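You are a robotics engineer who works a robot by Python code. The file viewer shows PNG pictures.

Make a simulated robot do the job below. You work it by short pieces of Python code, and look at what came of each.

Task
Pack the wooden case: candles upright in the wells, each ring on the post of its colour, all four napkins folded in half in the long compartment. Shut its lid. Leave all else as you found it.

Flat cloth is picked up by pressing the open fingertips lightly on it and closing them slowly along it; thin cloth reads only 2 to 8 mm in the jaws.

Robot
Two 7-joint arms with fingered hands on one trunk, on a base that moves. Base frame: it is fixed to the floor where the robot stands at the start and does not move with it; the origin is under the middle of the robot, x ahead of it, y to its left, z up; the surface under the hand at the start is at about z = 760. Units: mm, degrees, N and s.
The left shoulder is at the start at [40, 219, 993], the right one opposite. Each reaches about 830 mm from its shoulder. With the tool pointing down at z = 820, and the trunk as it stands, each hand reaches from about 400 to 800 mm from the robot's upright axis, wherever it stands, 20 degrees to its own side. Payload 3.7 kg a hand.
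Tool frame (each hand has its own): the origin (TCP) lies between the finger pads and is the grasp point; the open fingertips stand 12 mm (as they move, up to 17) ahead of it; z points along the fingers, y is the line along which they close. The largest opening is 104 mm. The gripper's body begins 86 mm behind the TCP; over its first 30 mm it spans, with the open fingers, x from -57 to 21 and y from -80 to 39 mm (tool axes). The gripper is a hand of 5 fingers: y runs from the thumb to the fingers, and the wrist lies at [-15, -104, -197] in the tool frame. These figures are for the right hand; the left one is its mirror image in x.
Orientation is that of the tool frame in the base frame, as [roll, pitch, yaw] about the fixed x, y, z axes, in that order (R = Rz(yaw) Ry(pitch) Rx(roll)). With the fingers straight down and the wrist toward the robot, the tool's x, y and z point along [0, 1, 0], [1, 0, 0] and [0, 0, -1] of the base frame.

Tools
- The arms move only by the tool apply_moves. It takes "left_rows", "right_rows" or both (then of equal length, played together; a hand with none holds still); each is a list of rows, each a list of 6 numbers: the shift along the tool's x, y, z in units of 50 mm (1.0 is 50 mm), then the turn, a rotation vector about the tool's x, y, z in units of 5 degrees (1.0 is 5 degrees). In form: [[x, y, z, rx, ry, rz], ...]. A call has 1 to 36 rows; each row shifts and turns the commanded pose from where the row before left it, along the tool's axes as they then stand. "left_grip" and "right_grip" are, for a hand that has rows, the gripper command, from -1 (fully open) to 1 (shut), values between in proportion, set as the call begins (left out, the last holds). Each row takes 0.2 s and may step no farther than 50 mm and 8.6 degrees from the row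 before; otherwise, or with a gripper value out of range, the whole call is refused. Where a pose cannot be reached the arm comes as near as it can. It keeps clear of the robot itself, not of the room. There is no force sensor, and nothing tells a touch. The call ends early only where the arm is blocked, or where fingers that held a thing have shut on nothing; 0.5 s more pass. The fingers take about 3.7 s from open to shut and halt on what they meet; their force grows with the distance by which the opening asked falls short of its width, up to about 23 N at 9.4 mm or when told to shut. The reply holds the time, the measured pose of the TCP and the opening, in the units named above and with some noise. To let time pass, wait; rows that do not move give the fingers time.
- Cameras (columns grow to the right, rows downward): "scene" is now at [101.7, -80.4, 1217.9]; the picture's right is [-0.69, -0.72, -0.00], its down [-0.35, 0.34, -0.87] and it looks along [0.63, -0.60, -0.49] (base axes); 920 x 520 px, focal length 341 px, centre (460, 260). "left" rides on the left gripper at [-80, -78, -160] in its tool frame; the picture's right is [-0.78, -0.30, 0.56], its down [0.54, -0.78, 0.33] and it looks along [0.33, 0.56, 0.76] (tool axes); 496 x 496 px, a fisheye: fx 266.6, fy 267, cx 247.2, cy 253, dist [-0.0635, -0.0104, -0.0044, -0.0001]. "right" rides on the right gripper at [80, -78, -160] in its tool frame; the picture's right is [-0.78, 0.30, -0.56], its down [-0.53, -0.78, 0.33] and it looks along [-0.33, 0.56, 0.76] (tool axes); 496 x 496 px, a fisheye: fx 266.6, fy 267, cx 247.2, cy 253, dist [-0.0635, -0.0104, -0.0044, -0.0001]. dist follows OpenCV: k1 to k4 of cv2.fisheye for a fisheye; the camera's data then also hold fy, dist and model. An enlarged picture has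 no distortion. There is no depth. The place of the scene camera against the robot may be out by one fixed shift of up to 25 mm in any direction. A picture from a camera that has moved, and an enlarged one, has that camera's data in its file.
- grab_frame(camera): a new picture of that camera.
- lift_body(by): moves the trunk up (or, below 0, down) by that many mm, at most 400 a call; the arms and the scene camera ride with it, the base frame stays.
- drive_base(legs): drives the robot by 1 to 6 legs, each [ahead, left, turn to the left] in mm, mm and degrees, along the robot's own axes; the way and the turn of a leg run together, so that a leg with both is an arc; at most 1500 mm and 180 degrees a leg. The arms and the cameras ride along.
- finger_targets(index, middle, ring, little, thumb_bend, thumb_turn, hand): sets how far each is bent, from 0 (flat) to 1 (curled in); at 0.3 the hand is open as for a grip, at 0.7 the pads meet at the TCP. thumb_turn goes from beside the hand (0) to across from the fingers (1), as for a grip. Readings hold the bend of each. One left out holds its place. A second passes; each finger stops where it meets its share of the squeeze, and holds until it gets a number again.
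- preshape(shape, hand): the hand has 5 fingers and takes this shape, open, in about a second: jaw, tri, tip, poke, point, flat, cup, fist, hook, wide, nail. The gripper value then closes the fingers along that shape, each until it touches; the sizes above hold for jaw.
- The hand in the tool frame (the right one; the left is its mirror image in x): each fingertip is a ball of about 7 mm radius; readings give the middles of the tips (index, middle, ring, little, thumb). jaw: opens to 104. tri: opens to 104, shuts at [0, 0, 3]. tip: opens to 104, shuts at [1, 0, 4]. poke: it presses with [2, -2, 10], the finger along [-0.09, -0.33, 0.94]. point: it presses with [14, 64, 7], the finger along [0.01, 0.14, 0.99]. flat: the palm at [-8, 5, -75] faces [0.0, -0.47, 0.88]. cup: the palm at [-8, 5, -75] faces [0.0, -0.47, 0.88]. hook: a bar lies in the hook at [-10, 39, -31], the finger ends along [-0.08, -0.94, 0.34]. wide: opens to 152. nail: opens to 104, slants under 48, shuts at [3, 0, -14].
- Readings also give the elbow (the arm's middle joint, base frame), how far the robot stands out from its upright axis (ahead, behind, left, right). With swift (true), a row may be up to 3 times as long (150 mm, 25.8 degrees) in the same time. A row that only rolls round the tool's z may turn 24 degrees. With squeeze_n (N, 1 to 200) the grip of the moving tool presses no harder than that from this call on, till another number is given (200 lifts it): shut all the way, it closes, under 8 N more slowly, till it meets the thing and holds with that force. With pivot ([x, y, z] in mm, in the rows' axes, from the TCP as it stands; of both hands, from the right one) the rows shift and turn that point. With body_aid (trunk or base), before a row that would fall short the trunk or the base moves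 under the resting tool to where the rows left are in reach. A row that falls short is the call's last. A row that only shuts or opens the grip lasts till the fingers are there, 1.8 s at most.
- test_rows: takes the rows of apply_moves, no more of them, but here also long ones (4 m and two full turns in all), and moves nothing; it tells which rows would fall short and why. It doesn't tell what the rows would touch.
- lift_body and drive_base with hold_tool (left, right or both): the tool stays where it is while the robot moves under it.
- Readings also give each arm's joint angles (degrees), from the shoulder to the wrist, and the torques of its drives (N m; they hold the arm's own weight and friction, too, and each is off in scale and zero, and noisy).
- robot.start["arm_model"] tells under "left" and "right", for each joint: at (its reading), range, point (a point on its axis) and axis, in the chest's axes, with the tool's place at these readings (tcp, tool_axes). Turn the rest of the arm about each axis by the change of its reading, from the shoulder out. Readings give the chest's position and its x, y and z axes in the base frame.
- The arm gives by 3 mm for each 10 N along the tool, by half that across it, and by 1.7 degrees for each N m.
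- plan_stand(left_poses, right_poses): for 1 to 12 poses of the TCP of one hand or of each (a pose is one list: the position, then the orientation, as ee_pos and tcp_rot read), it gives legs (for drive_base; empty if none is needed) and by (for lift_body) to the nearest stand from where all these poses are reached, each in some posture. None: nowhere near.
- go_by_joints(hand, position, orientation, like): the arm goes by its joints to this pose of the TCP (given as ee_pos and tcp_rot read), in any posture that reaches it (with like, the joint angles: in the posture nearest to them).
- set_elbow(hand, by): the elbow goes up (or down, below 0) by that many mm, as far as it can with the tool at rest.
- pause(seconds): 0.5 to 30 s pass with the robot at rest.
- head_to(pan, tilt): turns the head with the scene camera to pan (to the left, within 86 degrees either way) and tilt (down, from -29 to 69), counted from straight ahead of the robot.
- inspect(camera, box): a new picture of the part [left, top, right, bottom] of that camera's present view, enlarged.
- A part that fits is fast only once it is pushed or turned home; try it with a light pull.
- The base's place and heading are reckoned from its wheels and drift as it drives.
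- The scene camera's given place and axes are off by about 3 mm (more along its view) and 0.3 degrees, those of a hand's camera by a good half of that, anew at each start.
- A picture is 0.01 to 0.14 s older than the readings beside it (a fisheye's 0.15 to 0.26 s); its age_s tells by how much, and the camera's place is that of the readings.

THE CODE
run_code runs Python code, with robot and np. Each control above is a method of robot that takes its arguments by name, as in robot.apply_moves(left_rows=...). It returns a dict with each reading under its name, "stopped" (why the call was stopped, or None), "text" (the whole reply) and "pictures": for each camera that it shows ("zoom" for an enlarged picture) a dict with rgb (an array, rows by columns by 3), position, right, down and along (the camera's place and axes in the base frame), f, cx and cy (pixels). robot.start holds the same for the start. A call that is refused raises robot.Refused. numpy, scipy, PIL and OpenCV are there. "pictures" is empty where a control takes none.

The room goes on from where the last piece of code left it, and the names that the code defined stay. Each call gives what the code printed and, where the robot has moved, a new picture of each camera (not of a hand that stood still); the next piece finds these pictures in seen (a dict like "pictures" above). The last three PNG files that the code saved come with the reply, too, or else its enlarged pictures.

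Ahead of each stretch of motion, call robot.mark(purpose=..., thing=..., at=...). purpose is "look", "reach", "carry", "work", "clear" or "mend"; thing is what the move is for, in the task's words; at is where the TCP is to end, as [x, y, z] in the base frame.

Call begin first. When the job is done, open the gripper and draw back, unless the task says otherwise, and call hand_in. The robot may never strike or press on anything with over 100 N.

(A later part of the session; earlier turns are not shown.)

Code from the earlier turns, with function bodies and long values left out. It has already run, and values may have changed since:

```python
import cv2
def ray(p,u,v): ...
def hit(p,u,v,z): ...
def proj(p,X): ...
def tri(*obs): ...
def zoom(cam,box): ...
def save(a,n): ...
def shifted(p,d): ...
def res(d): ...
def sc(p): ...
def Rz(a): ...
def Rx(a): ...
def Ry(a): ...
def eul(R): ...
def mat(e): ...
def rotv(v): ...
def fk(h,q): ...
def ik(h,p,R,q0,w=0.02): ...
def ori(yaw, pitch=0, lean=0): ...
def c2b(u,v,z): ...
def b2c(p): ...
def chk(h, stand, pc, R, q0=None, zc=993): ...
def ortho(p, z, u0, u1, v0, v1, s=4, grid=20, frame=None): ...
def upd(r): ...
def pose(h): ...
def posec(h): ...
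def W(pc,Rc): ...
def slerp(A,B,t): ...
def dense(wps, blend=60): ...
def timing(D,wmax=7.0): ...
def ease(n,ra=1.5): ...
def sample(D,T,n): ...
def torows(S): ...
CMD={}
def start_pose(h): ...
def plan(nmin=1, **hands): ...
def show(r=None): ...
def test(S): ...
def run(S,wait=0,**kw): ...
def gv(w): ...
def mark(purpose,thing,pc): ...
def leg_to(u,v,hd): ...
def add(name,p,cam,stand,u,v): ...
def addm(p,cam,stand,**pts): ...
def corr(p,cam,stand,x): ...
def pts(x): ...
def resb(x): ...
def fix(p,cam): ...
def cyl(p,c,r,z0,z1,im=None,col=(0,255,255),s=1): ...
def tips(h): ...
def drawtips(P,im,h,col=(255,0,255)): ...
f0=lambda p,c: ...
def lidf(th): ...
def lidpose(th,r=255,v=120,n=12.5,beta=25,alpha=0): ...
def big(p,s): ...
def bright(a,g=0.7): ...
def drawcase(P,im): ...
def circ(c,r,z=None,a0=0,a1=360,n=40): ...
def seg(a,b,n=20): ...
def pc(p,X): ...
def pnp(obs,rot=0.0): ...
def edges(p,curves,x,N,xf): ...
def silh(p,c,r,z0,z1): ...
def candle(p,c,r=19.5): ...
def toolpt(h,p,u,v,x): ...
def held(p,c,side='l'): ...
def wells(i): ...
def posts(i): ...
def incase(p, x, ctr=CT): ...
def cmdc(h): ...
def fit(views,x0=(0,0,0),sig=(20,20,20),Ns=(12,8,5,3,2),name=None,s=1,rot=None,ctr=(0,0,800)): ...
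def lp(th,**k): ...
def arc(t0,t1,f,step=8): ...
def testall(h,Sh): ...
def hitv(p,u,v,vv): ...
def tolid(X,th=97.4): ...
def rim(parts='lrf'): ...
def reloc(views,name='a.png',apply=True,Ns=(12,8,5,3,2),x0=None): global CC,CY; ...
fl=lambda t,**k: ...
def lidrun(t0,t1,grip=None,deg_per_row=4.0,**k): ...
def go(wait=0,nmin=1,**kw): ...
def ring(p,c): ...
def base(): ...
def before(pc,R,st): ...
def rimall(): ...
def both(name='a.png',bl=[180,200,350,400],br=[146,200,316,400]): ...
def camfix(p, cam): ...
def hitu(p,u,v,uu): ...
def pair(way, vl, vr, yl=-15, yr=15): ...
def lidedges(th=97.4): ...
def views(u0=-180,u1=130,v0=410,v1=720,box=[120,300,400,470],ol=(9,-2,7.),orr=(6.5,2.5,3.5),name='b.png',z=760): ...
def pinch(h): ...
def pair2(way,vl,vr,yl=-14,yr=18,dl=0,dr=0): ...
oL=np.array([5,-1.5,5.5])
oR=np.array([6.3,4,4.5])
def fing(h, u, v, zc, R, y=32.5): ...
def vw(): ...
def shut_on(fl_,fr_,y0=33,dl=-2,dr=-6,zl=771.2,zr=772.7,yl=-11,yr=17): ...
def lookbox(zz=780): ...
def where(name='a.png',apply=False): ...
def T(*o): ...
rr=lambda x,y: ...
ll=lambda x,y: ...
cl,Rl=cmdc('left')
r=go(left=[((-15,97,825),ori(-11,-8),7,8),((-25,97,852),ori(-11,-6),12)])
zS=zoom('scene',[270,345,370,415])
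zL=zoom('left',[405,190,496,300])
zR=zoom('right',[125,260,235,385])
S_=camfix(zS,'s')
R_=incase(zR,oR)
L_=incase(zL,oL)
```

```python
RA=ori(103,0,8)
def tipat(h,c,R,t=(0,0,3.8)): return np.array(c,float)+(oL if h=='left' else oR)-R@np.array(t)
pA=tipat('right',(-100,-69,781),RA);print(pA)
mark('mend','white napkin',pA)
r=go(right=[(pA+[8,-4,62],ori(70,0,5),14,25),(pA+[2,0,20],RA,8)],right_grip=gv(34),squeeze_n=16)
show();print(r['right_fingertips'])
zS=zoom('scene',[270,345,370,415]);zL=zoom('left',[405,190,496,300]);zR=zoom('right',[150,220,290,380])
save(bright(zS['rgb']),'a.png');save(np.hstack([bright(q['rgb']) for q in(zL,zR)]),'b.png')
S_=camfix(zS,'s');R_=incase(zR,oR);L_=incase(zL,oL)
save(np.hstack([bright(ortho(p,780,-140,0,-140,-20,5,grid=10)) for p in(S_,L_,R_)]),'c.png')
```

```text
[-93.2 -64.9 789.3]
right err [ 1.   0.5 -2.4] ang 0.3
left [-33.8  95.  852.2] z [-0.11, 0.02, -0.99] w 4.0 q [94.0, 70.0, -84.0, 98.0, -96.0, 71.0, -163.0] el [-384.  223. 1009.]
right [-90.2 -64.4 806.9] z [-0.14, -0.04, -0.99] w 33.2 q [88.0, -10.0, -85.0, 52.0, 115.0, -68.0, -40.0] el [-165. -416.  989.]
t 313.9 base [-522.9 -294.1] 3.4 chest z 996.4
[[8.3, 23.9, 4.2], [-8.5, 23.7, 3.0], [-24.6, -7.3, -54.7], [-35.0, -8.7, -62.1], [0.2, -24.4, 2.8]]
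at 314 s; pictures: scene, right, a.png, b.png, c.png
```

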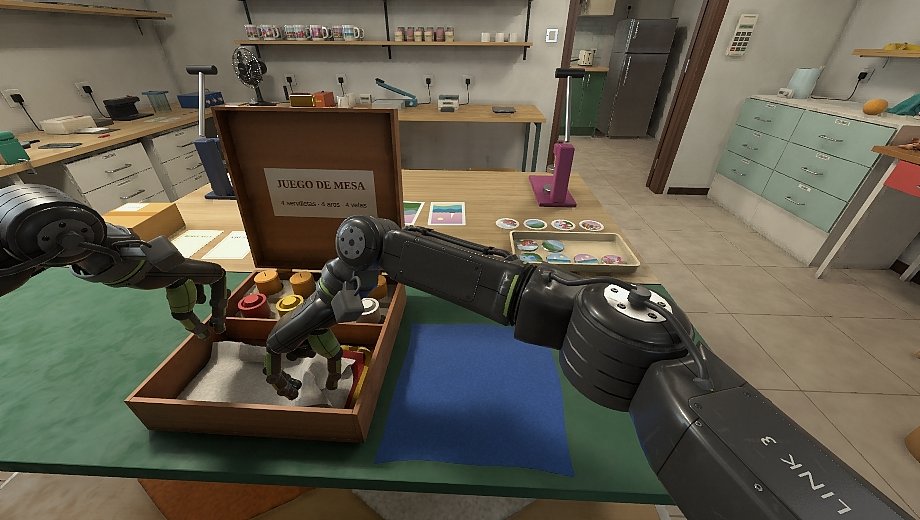

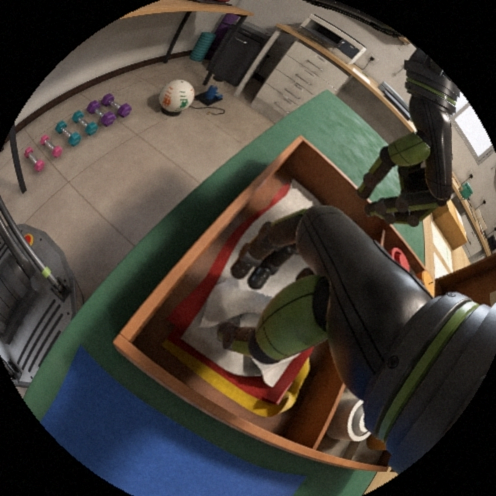

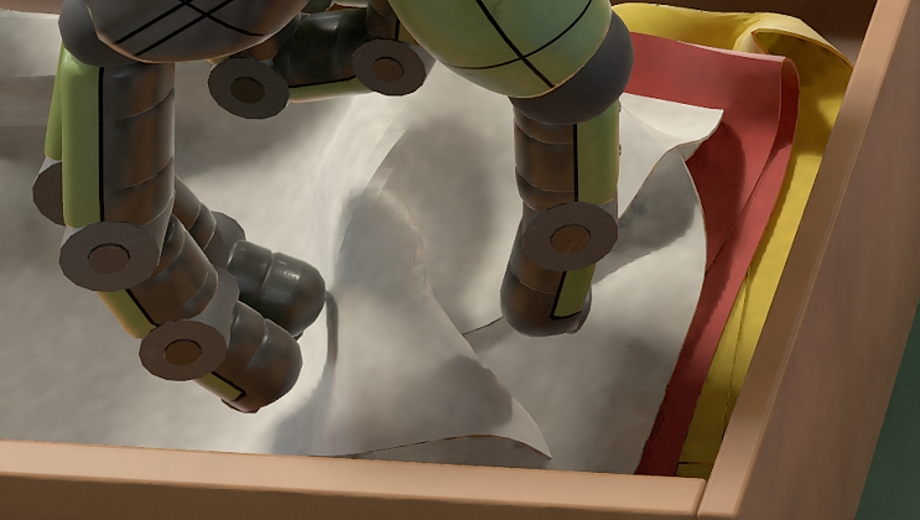

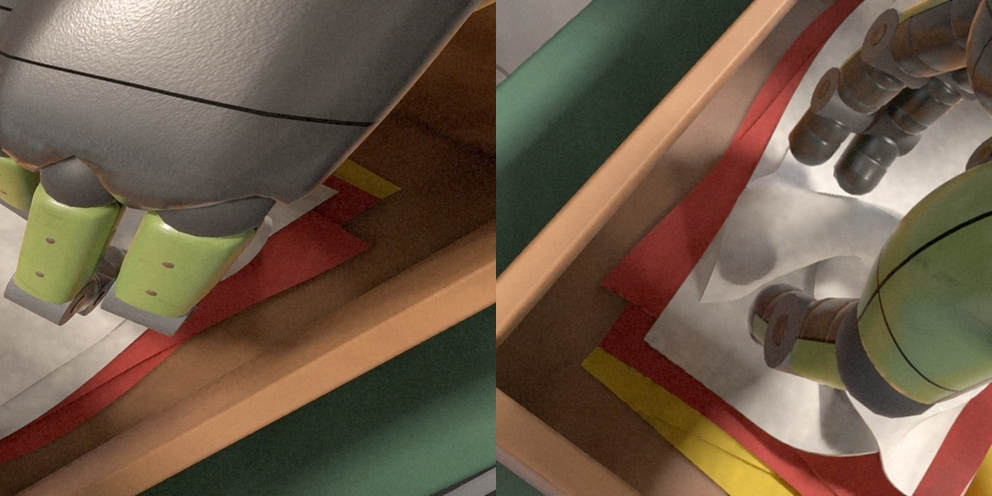

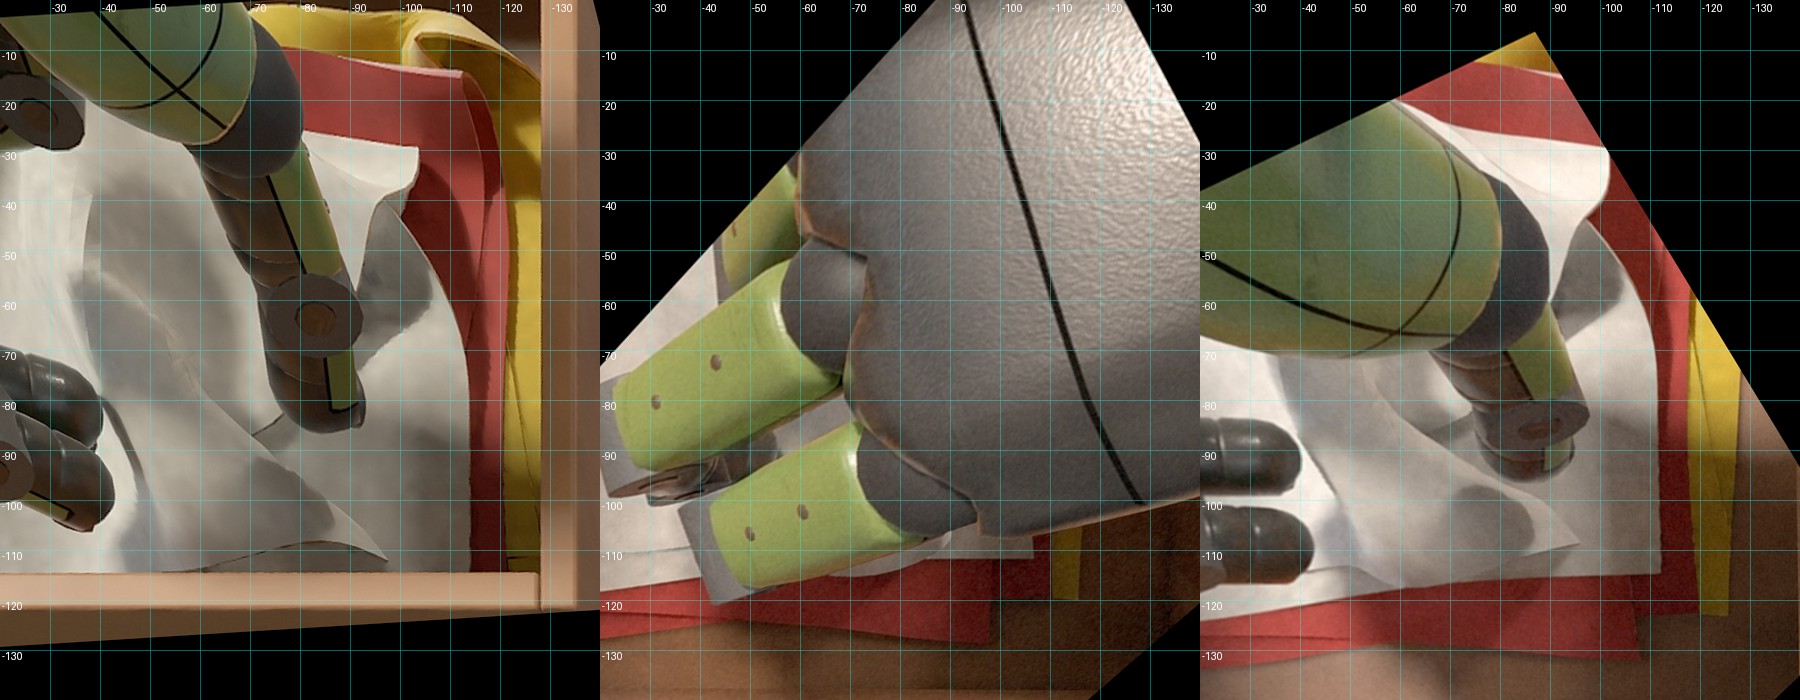

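```python
Z=camfix(zoom('scene',[350,300,600,490]),'s');R_=incase(robot.grab_frame(camera='right')['pictures']['right'],oR)
save(np.hstack([bright(ortho(p,760,-220,110,-460,-130,2)) for p in(Z,R_)]),'a.png');print(base())
```

```text
[-522.9 -294.1    3.4]
at 314 s; pictures: a.png
```

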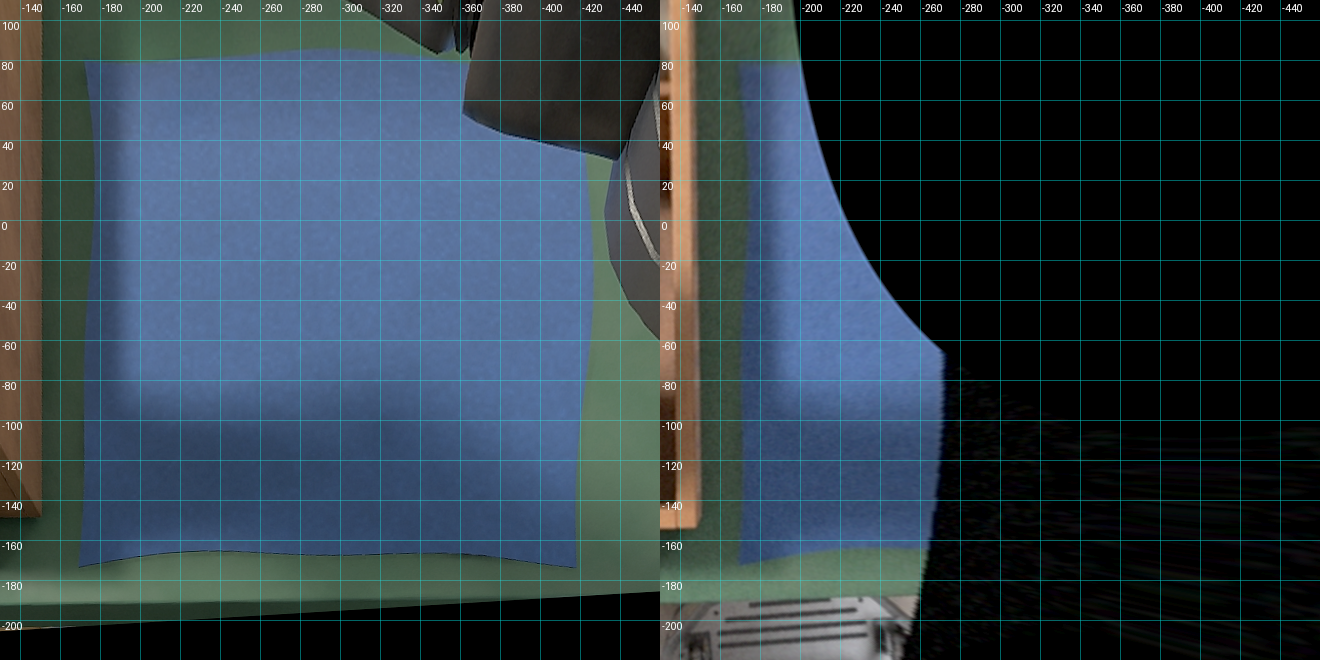

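```python
RLw=ori(-10,-6);RRw=ori(16,-6)
pL=fing('left',-16,-222,771.6,RLw);pR=fing('right',-17,-382,772.6,RRw);print(pL,pR)
cr,Rr=cmdc('right');cl,Rl=cmdc('left')
P=dict(left=[(cl+[0,-8,22],ori(-10,-6),5,8),((-40,-150,880),RLw,28,40),(pL+[0,0,60],RLw,22,25),(pL+[0,0,15],RLw,14,8),(pL,RLw,6)],
       right=[(cr+[6,0,62],ori(98,0,6),20,25),((-60,-260,885),ori(45,-3),28,60),(pR+[0,0,60],RRw,22,25),(pR+[0,0,15],RRw,14,8),(pR,RRw,6)])
S=plan(1,**P);print(len(S['left']))
for a,b in zip(S['left'],S['right']):
    cam=lambda s,x:b2c(s[0]+s[1]@np.array([x,-78,-160.]))
    print(b2c(a[0]).round(),b2c(b[0]).round(),round(np.linalg.norm(cam(a,-80)-cam(b,80))))
print(robot.test_rows(**{h+'_rows':torows(s) for h,s in S.items()})['text'][:300])
```

```text
[ -42.4 -218.   775. ] [ -41.4 -386.8  776. ]
24
[-35.  92. 852.] [-91. -65. 809.] 182
[-35.  92. 854.] [-90. -65. 817.] 180
[-35.  90. 858.] [-89. -65. 835.] 176
[-35.  89. 863.] [-87. -66. 856.] 174
[-35.  87. 867.] [-83. -82. 872.] 183
[-35.  73. 874.] [ -80. -107.  874.] 187
[-35.  46. 875.] [ -76. -132.  876.] 176
[-36.  18. 876.] [ -73. -158.  878.] 164
[-37.  -9. 876.] [ -70. -183.  880.] 151
[-37. -36. 877.] [ -67. -209.  881.] 138
[-38. -63. 878.] [ -63. -235.  881.] 123
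[-39. -91. 878.] [ -60. -260.  879.] 108
[ -39. -118.  879.] [ -57. -283.  874.] 92
[ -40. -143.  876.] [ -53. -305.  867.] 78
[ -41. -165.  868.] [ -50. -325.  860.] 65
[ -41. -185.  857.] [ -48. -345.  852.] 54
[ -42. -202.  845.] [ -45. -365.  844.] 45
[ -42. -214.  831.] [ -42. -381.  833.] 42
[ -42. -218.  816.] [ -41. -387.  818.] 41
[ -42. -218.  802.] [ -41. -387.  804.] 41
[ -42. -218.  790.] [ -41. -387.  792.] 41
[ -42. -218.  783.] [ -41. -387.  784.] 41
[ -42. -218.  777.] [ -41. -387.  778.] 41
[ -42. -218.  775.] [ -41. -387.  776.] 41
every row is in reach
left fingertips at the last pose, as now bent (base frame): [[489.0, -671.0, 770.0], [503.0, -657.0, 771.0], [497.0, -641.0, 842.0], [500.0, -629.0, 847.0], [476.0, -658.0, 774.0]]
right fingertips at the last pose, as now bent (base frame): [[481.0, -821.0, 768.0], [484.0, -83
at 314 s; pictures: scene
```

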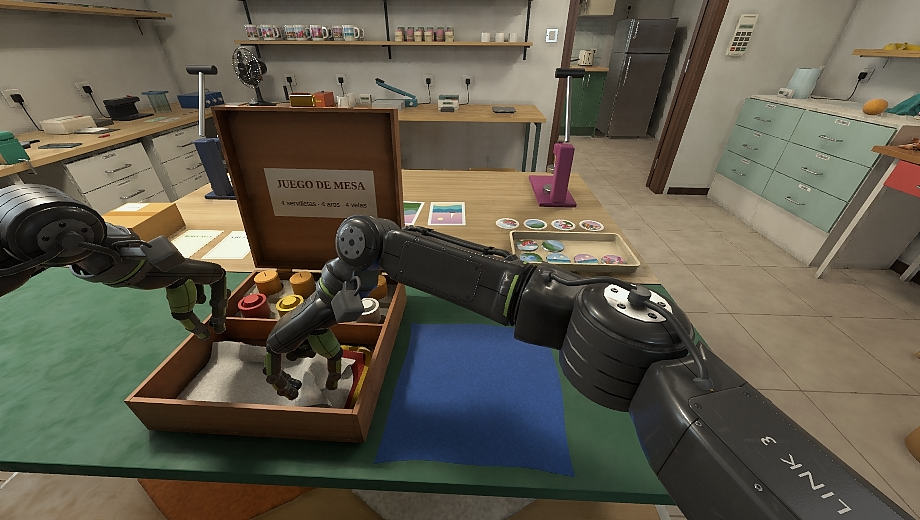

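```python
RLw=ori(-11.5,-6);RRw=ori(17,-6)
pL=fing('left',-16,-223,772,RLw);pR=fing('right',-17,-382,774,RRw);print(pL,pR)
P=dict(left=[(cl+[0,-8,22],ori(-10,-6),5,8),((-40,-150,880),RLw,28,40),(pL+[0,0,60],RLw,22,25),(pL+[0,0,15],RLw,14,8),(pL,RLw,6)],
       right=[(cr+[6,0,62],ori(98,0,6),20,25),((-60,-260,885),ori(45,-3),28,60),(pR+[0,0,60],RRw,22,25),(pR+[0,0,15],RRw,14,8),(pR,RRw,6)])
mark('reach','blue napkin',pL)
r=go(**P,left_grip=gv(50),right_grip=gv(50),squeeze_n=16)
show();print(r['left_fingertips'],r['right_fingertips']);both()
def vb(): views(-210,110,-450,-140,[340,290,620,490],ol=oL,orr=oR)
vb()
```

```text
[ -42.3 -218.1  775.4] [ -41.2 -387.3  777.4]
left err [1.5 1.3 2.6] ang 0.2
right err [ 0.9 -0.9  1.5] ang 0.5
left [ -40.8 -216.9  778. ] z [-0.1, 0.02, -0.99] w 49.0 q [89.0, 31.0, -91.0, 108.0, -119.0, 75.0, -114.0] el [-223.   90.  993.]
right [ -40.3 -388.2  778.9] z [-0.09, -0.03, -1.0] w 48.0 q [107.0, 41.0, -113.0, 116.0, 66.0, -60.0, 69.0] el [-215. -693. 1064.]
t 319.0 base [-522.9 -294.1] 3.4 chest z 995.9
[[-9.0, 30.8, 4.6], [8.2, 31.5, 4.6], [25.3, -7.1, -55.2], [37.2, -8.6, -62.6], [-0.5, -32.6, 2.2]] [[8.1, 30.9, 4.7], [-9.5, 31.2, 3.2], [-24.6, -7.3, -54.7], [-35.0, -8.7, -62.1], [-0.5, -32.7, 2.7]]
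at 319 s; pictures: scene, right, left, a.png, b.png
```

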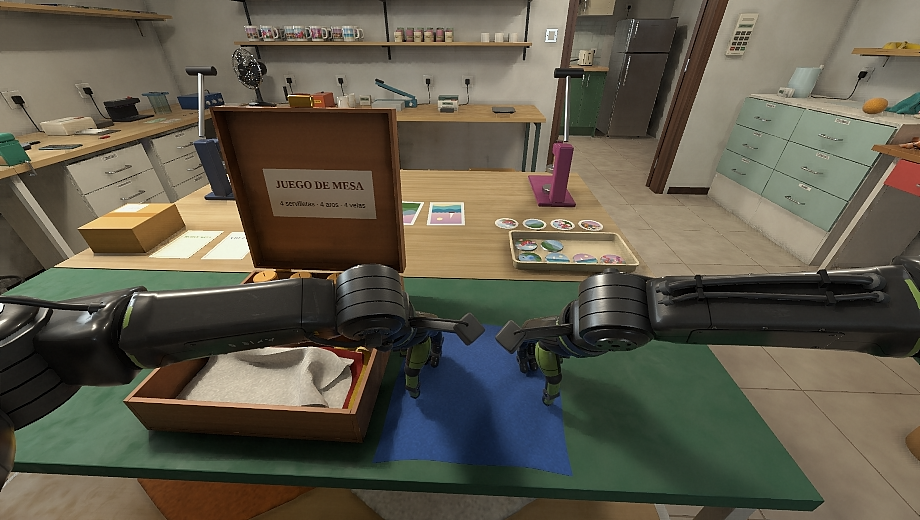

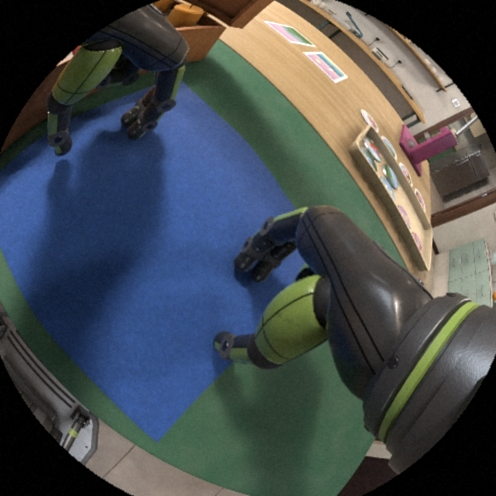

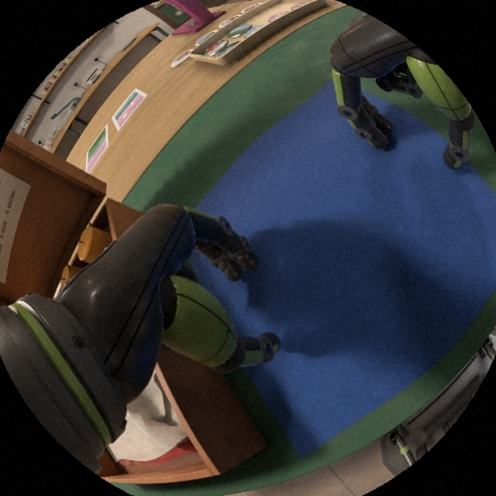

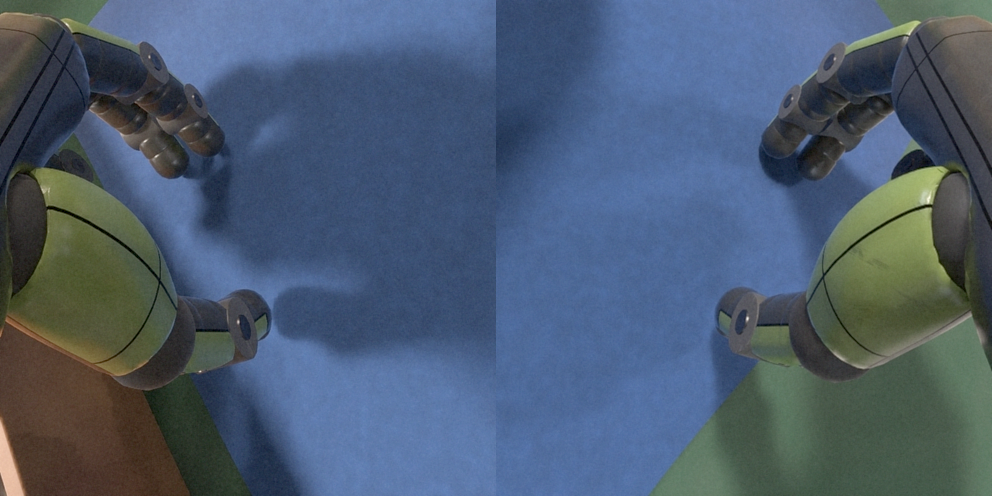

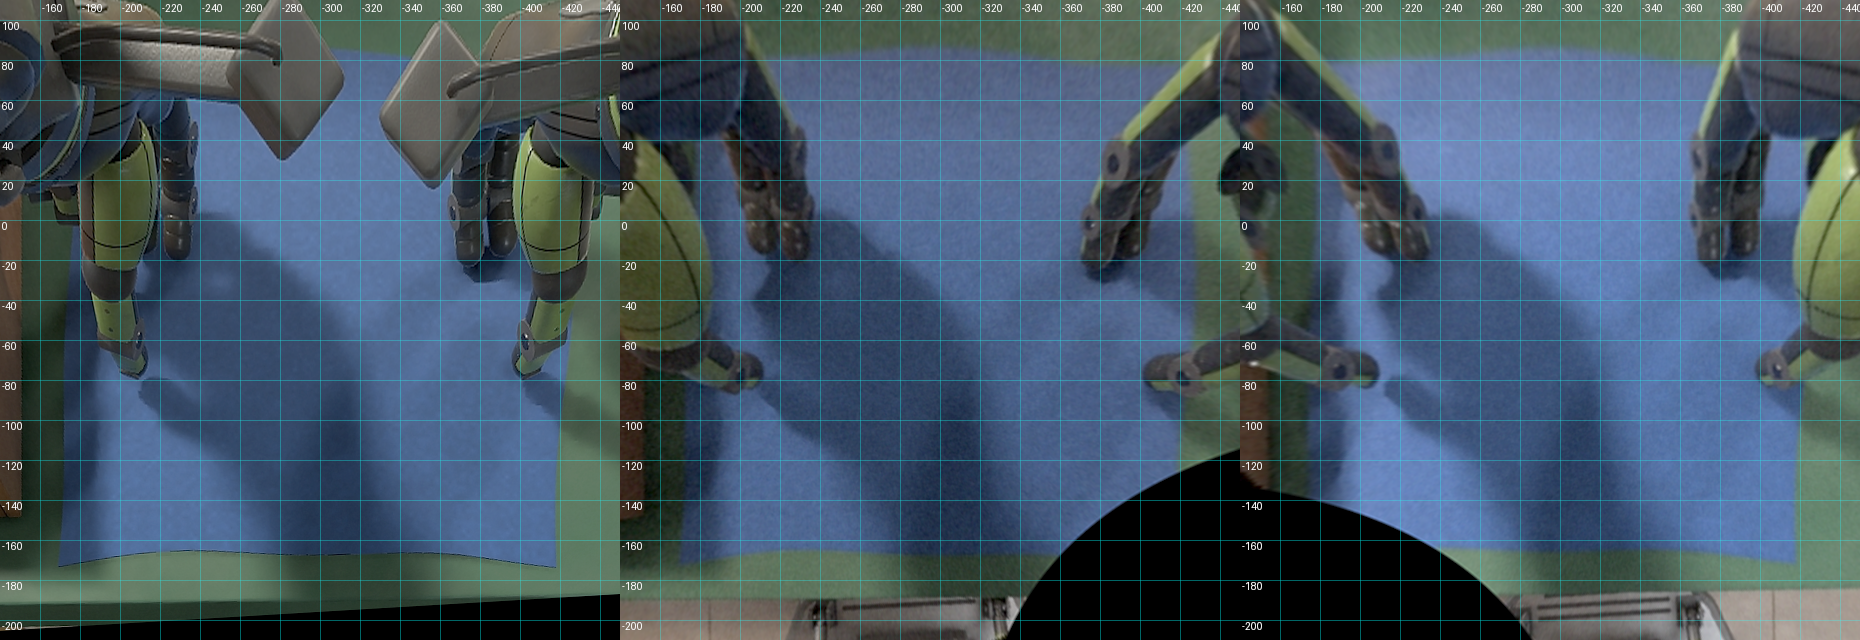

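```python
pL2=pL+[-30,0,-.4];pR2=pR+[-30,0,0]
mark('work','blue napkin',pL2)
r=go(left=[(pL2,RLw,1.8)],right=[(pR2,RRw,1.8)])
show();print(r['left_fingertips'],r['right_fingertips']);both();vb()
```

```text
left err [1.4 1.6 2.6] ang 0.3
right err [ 3.2 -1.4  1.5] ang 1.1
left [ -70.9 -216.6  777.6] z [-0.1, 0.02, -1.0] w 49.6 q [89.0, 33.0, -92.0, 115.0, -121.0, 77.0, -109.0] el [-229.   99.  993.]
right [ -68.  -388.7  778.9] z [-0.08, -0.03, -1.0] w 51.1 q [108.0, 43.0, -113.0, 122.0, 63.0, -62.0, 75.0] el [-221. -701. 1063.]
t 323.3 base [-522.9 -294.1] 3.4 chest z 995.8
[[-7.7, 32.5, 3.7], [8.8, 31.4, 4.3], [25.3, -7.1, -55.2], [37.2, -8.6, -62.6], [-0.5, -32.6, 2.2]] [[7.8, 33.8, 4.8], [-9.5, 31.7, 4.2], [-24.6, -7.3, -54.7], [-35.0, -8.7, -62.1], [-0.5, -32.7, 2.7]]
at 323 s; pictures: scene, right, left, a.png, b.png
```

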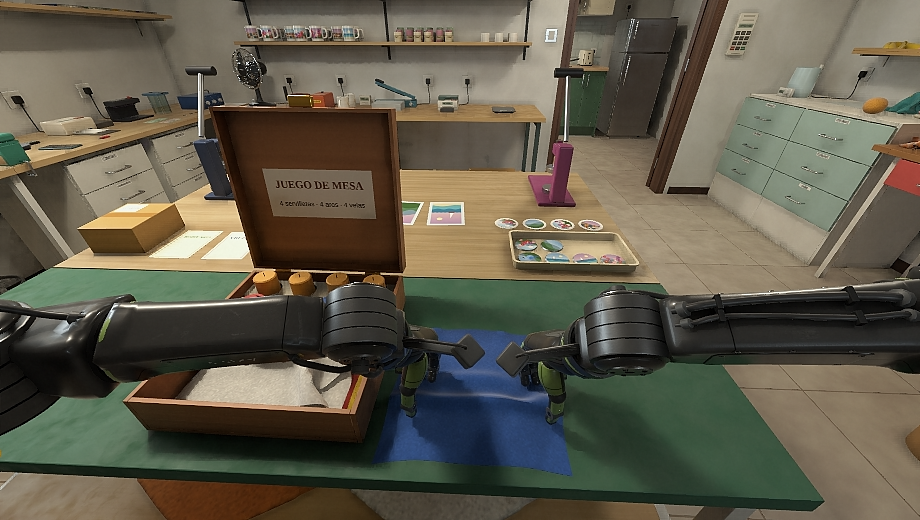

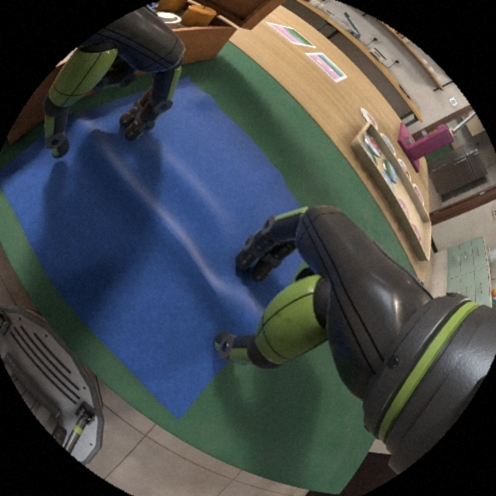

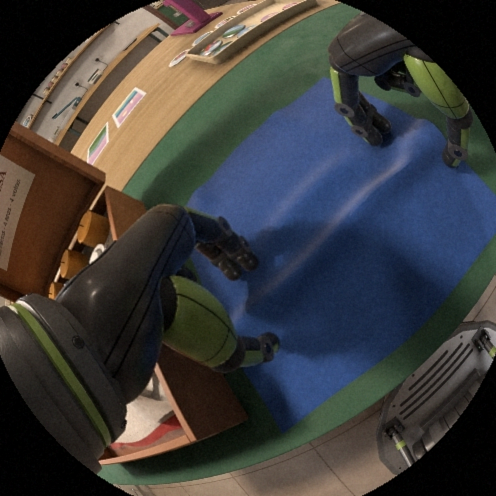

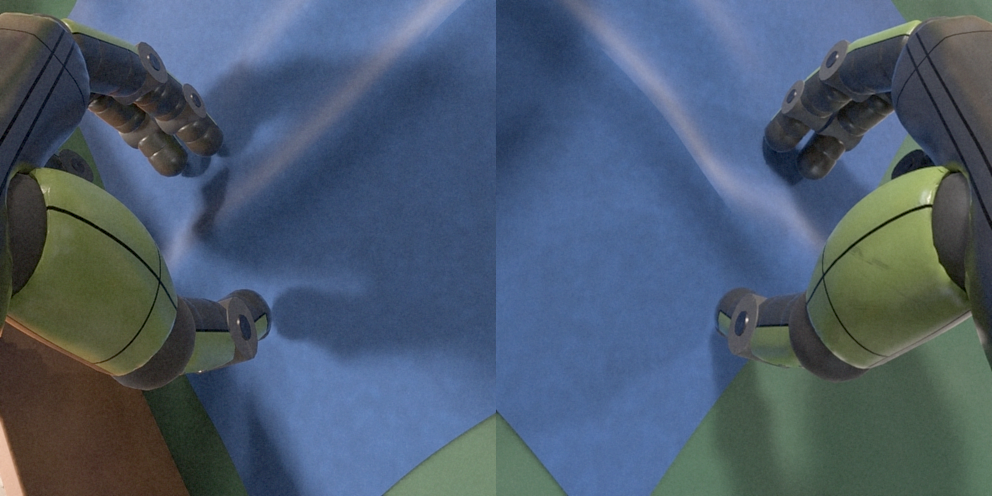

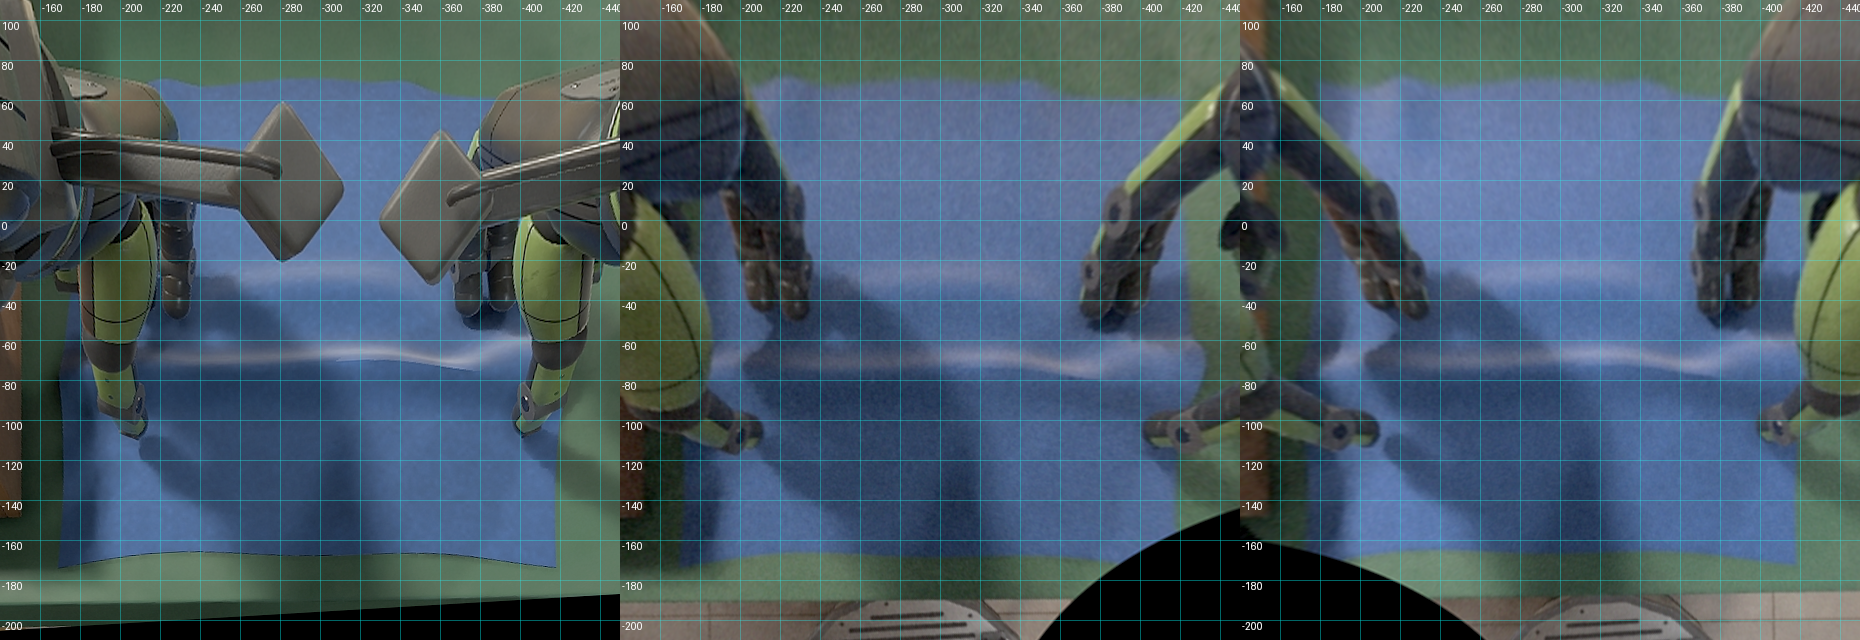

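```python
RL1=ori(-11.5,1.5);RR1=ori(17,1.5)
qL=np.array([-42,-220.5,775.6]);qR=np.array([-41,-383,778.8])
mark('work','blue napkin',qL)
r=go(left=[(pL2+[1,0,3.6],ori(-11.5,-4),2,1),(pL2+[7,-.5,1.2],RL1,2.5,1),(qL,RL1,2.5)],right=[(pR2+[1,0,4.6],ori(17,-4),2,1),(pR2+[7,1,2],RR1,2.5,1),(qR,RR1,2.5)],left_grip=gv(38),right_grip=gv(38))
show();print(r['left_fingertips'],r['right_fingertips']);both();vb()
```

```text
left err [1.1 3.6 0.8] ang 0.3
right err [ 1.4 -0.  -1.8] ang 0.1
left [ -40.9 -216.9  776.4] z [0.02, -0.0, -1.0] w 37.8 q [88.0, 34.0, -92.0, 114.0, -129.0, 74.0, -108.0] el [-230.  101.  986.]
right [ -39.6 -383.   777. ] z [0.02, 0.01, -1.0] w 39.4 q [106.0, 43.0, -114.0, 121.0, 54.0, -59.0, 78.0] el [-219. -700. 1055.]
t 327.7 base [-522.9 -294.1] 3.4 chest z 994.8
[[-8.9, 26.1, 4.0], [8.7, 26.2, 4.8], [25.3, -7.1, -55.2], [36.0, -8.8, -61.4], [0.1, -27.3, 2.5]] [[8.8, 25.8, 3.4], [-9.2, 26.1, 3.4], [-24.6, -7.3, -54.7], [-35.0, -8.7, -62.1], [-0.5, -26.7, 3.1]]
at 328 s; pictures: scene, right, left, a.png, b.png
```

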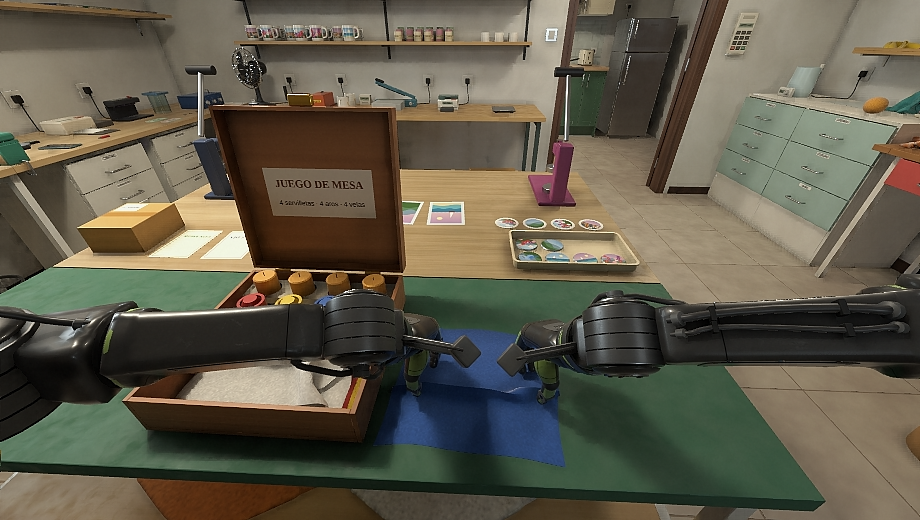

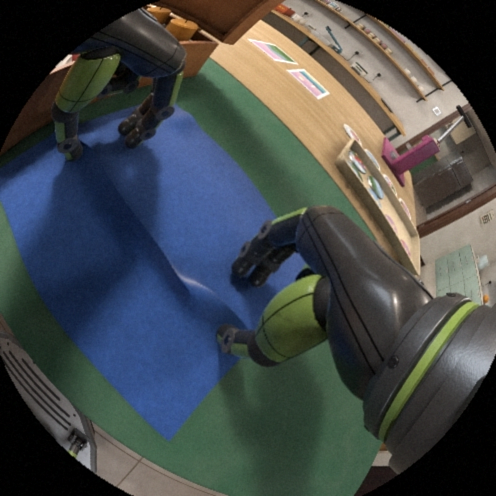

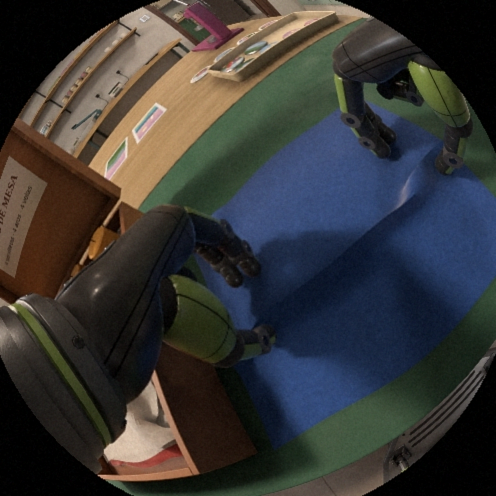

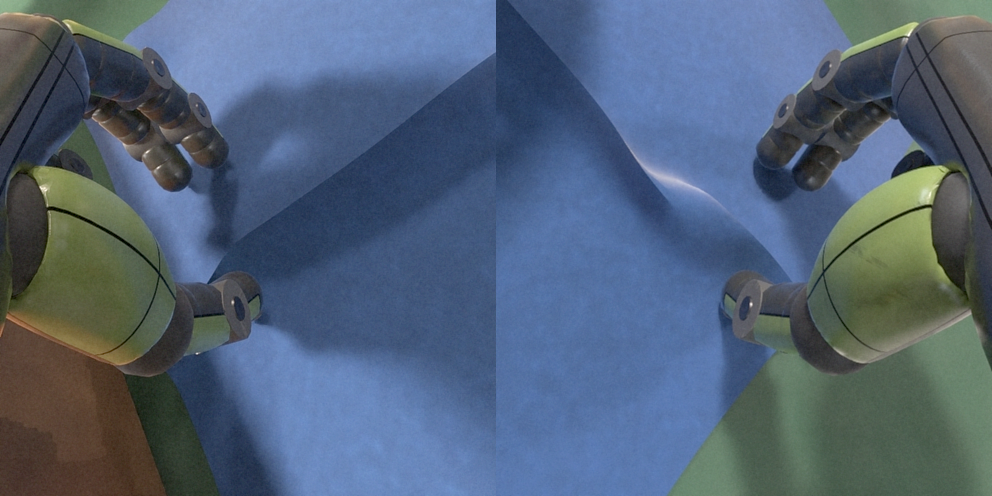

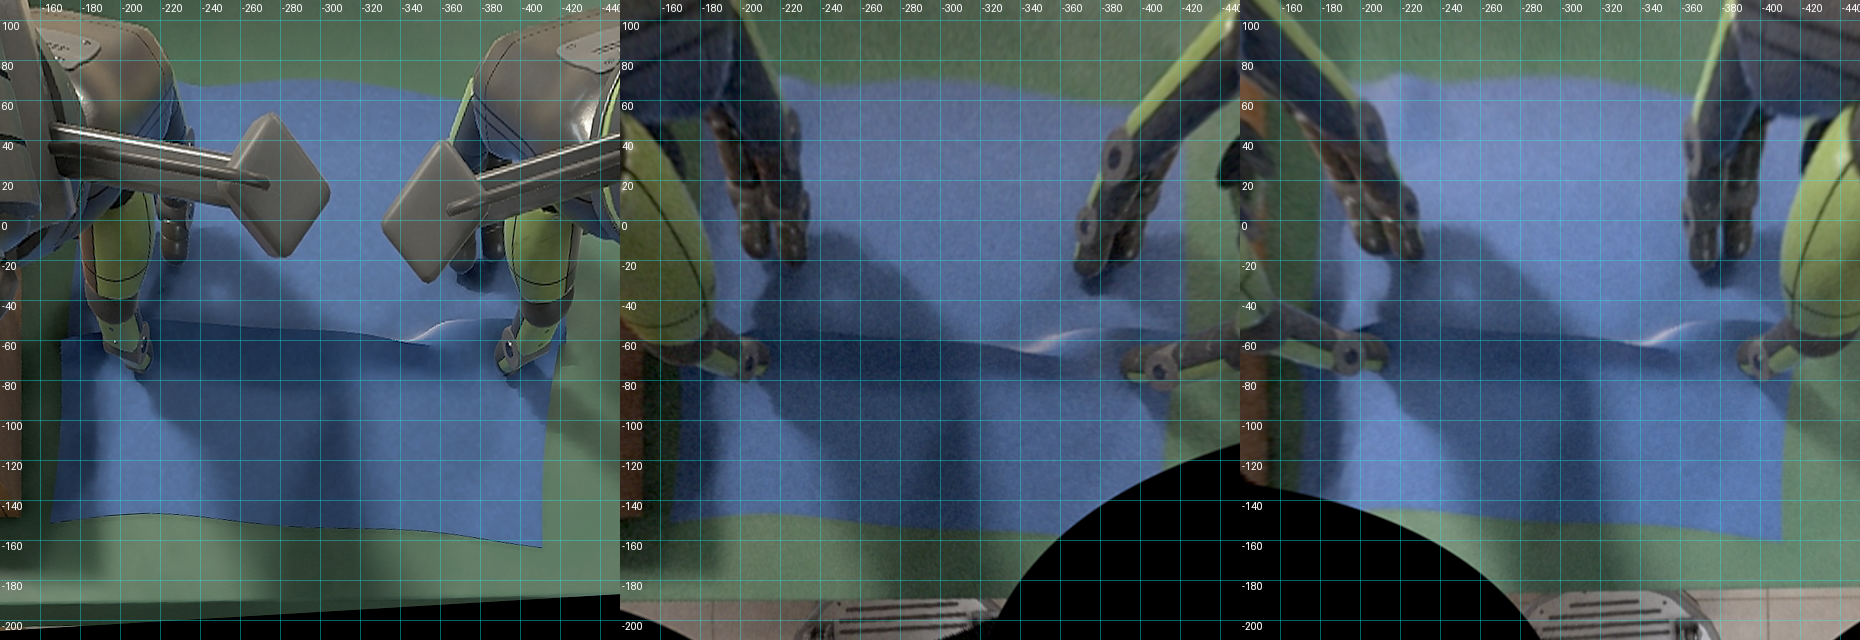

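```python
sL=np.array([-40,-219.5,772.5]);sR=np.array([-43.5,-384,776.1])
mark('reach','blue napkin',sL)
r=go(left=[(qL+[-2,0,9],RL1,5,2),(sL+[0,0,12],RL1,3,2),(sL,RL1,4)],right=[(qR+[-4,0,8],RR1,5,2),(sR+[0,0,11],RR1,3,2),(sR,RR1,4)],left_grip=gv(26),right_grip=gv(23))
show();print(r['left_fingertips'],r['right_fingertips']);both();vb()
```

```text
left err [0.8 3.1 2.1] ang 0.3
right err [ 0.7 -0.2  0.5] ang 0.0
left [ -39.2 -216.4  774.6] z [0.02, -0.0, -1.0] w 26.7 q [88.0, 34.0, -92.0, 114.0, -129.0, 73.0, -108.0] el [-229.  100.  985.]
right [ -42.8 -384.2  776.6] z [0.03, 0.01, -1.0] w 22.3 q [106.0, 43.0, -114.0, 121.0, 54.0, -59.0, 78.0] el [-219. -701. 1057.]
t 329.8 base [-522.9 -294.1] 3.4 chest z 996.0
[[-7.7, 19.8, 4.4], [9.1, 19.8, 3.5], [25.7, -7.2, -56.3], [35.4, -7.9, -61.8], [0.3, -21.4, 3.3]] [[8.2, 18.5, 3.7], [-9.1, 18.5, 4.0], [-24.6, -7.3, -54.7], [-37.2, -8.0, -62.4], [-0.2, -19.4, 3.1]]
at 330 s; pictures: scene, right, left, a.png, b.png
```

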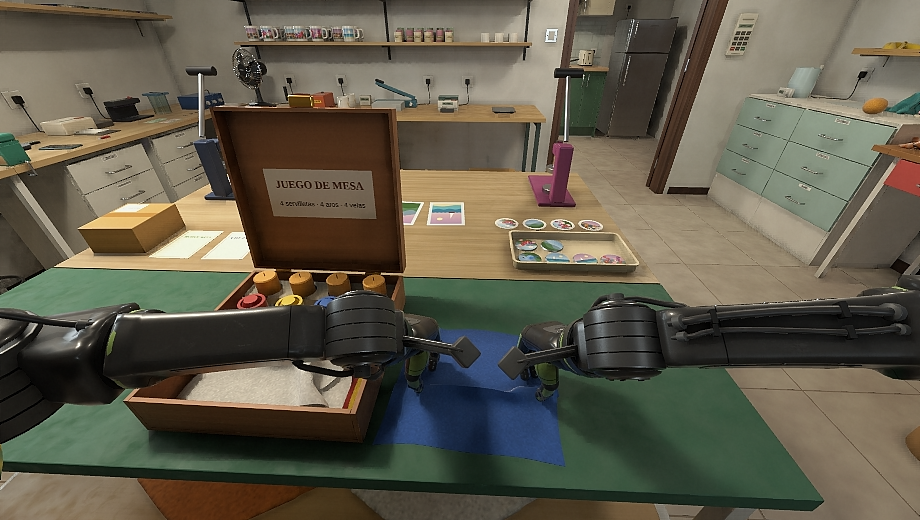

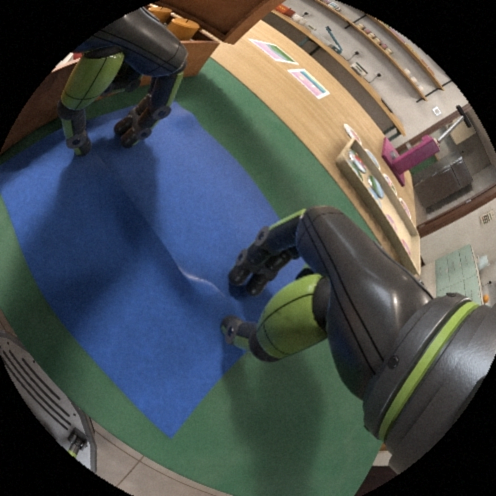

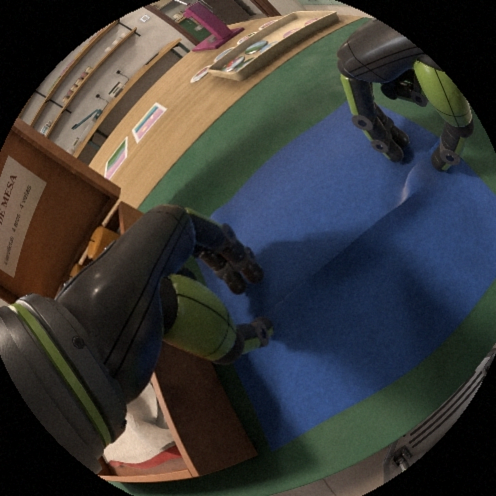

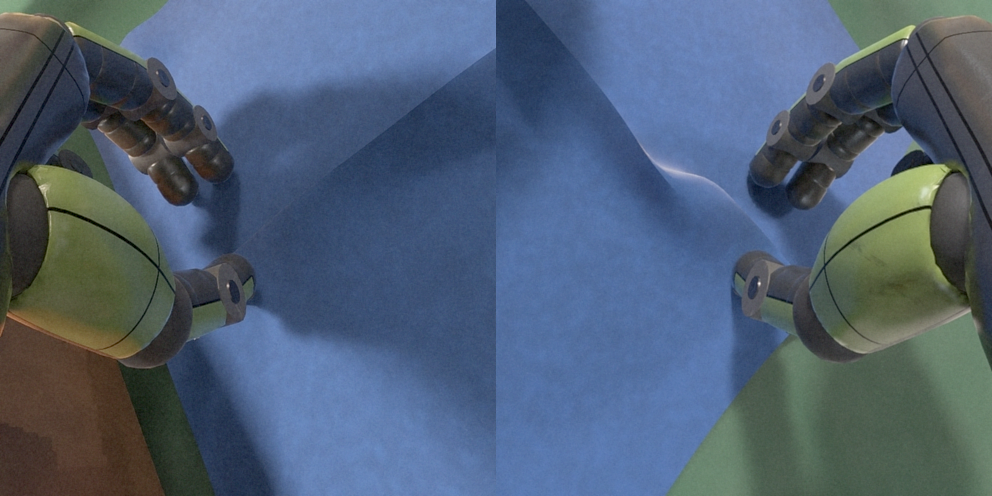

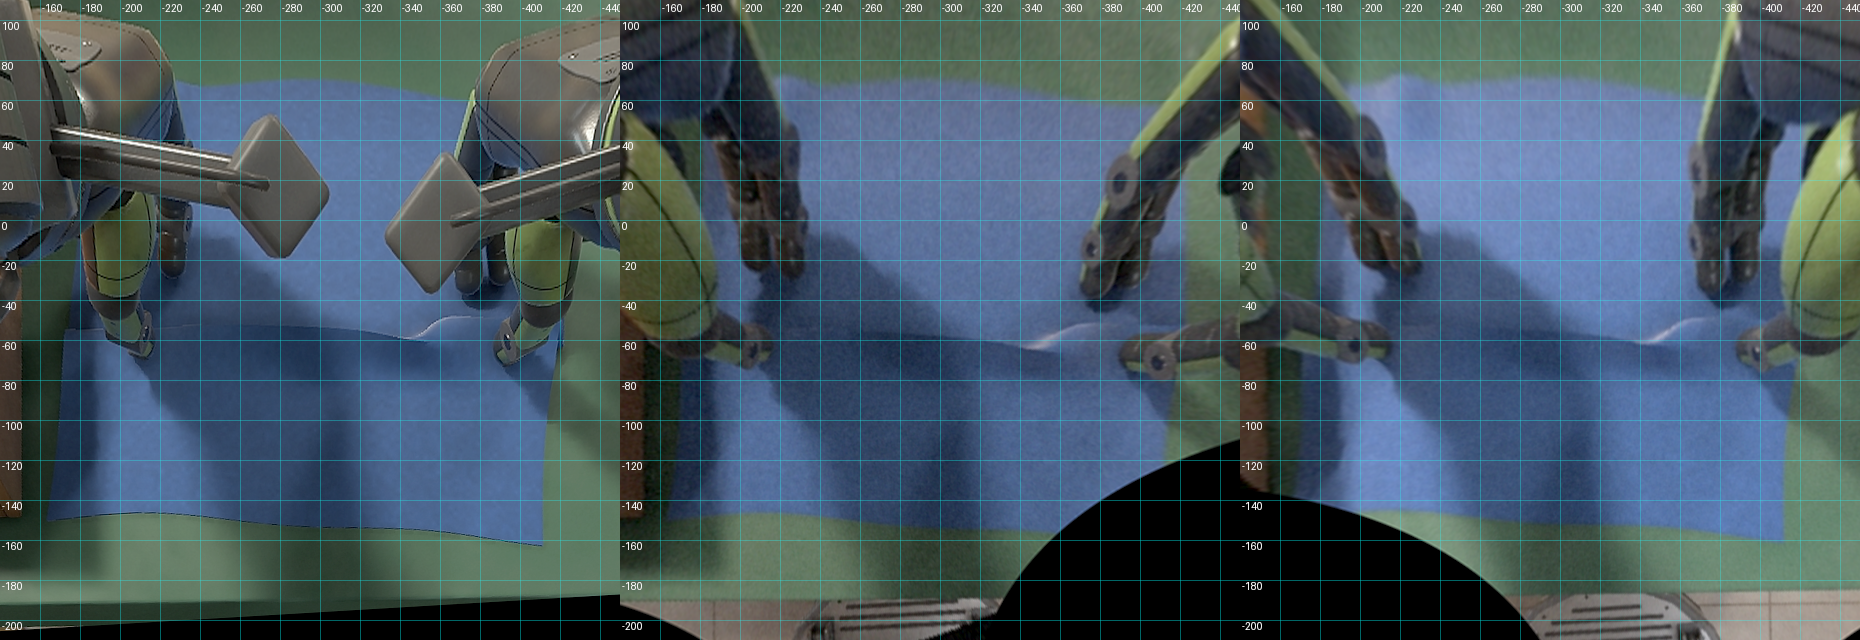

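```python
z1=zoom('scene',[378,355,468,415]);z2=zoom('scene',[490,355,580,415]);z3=zoom('right',[40,110,170,220]);z4=zoom('left',[360,110,480,220])
save(np.vstack([bright(z1['rgb'],.5),bright(z2['rgb'],.5)]),'a.png');save(np.hstack([bright(z3['rgb'],.5),bright(z4['rgb'],.5)]),'b.png')
```

```text
at 330 s; pictures: a.png, b.png
```

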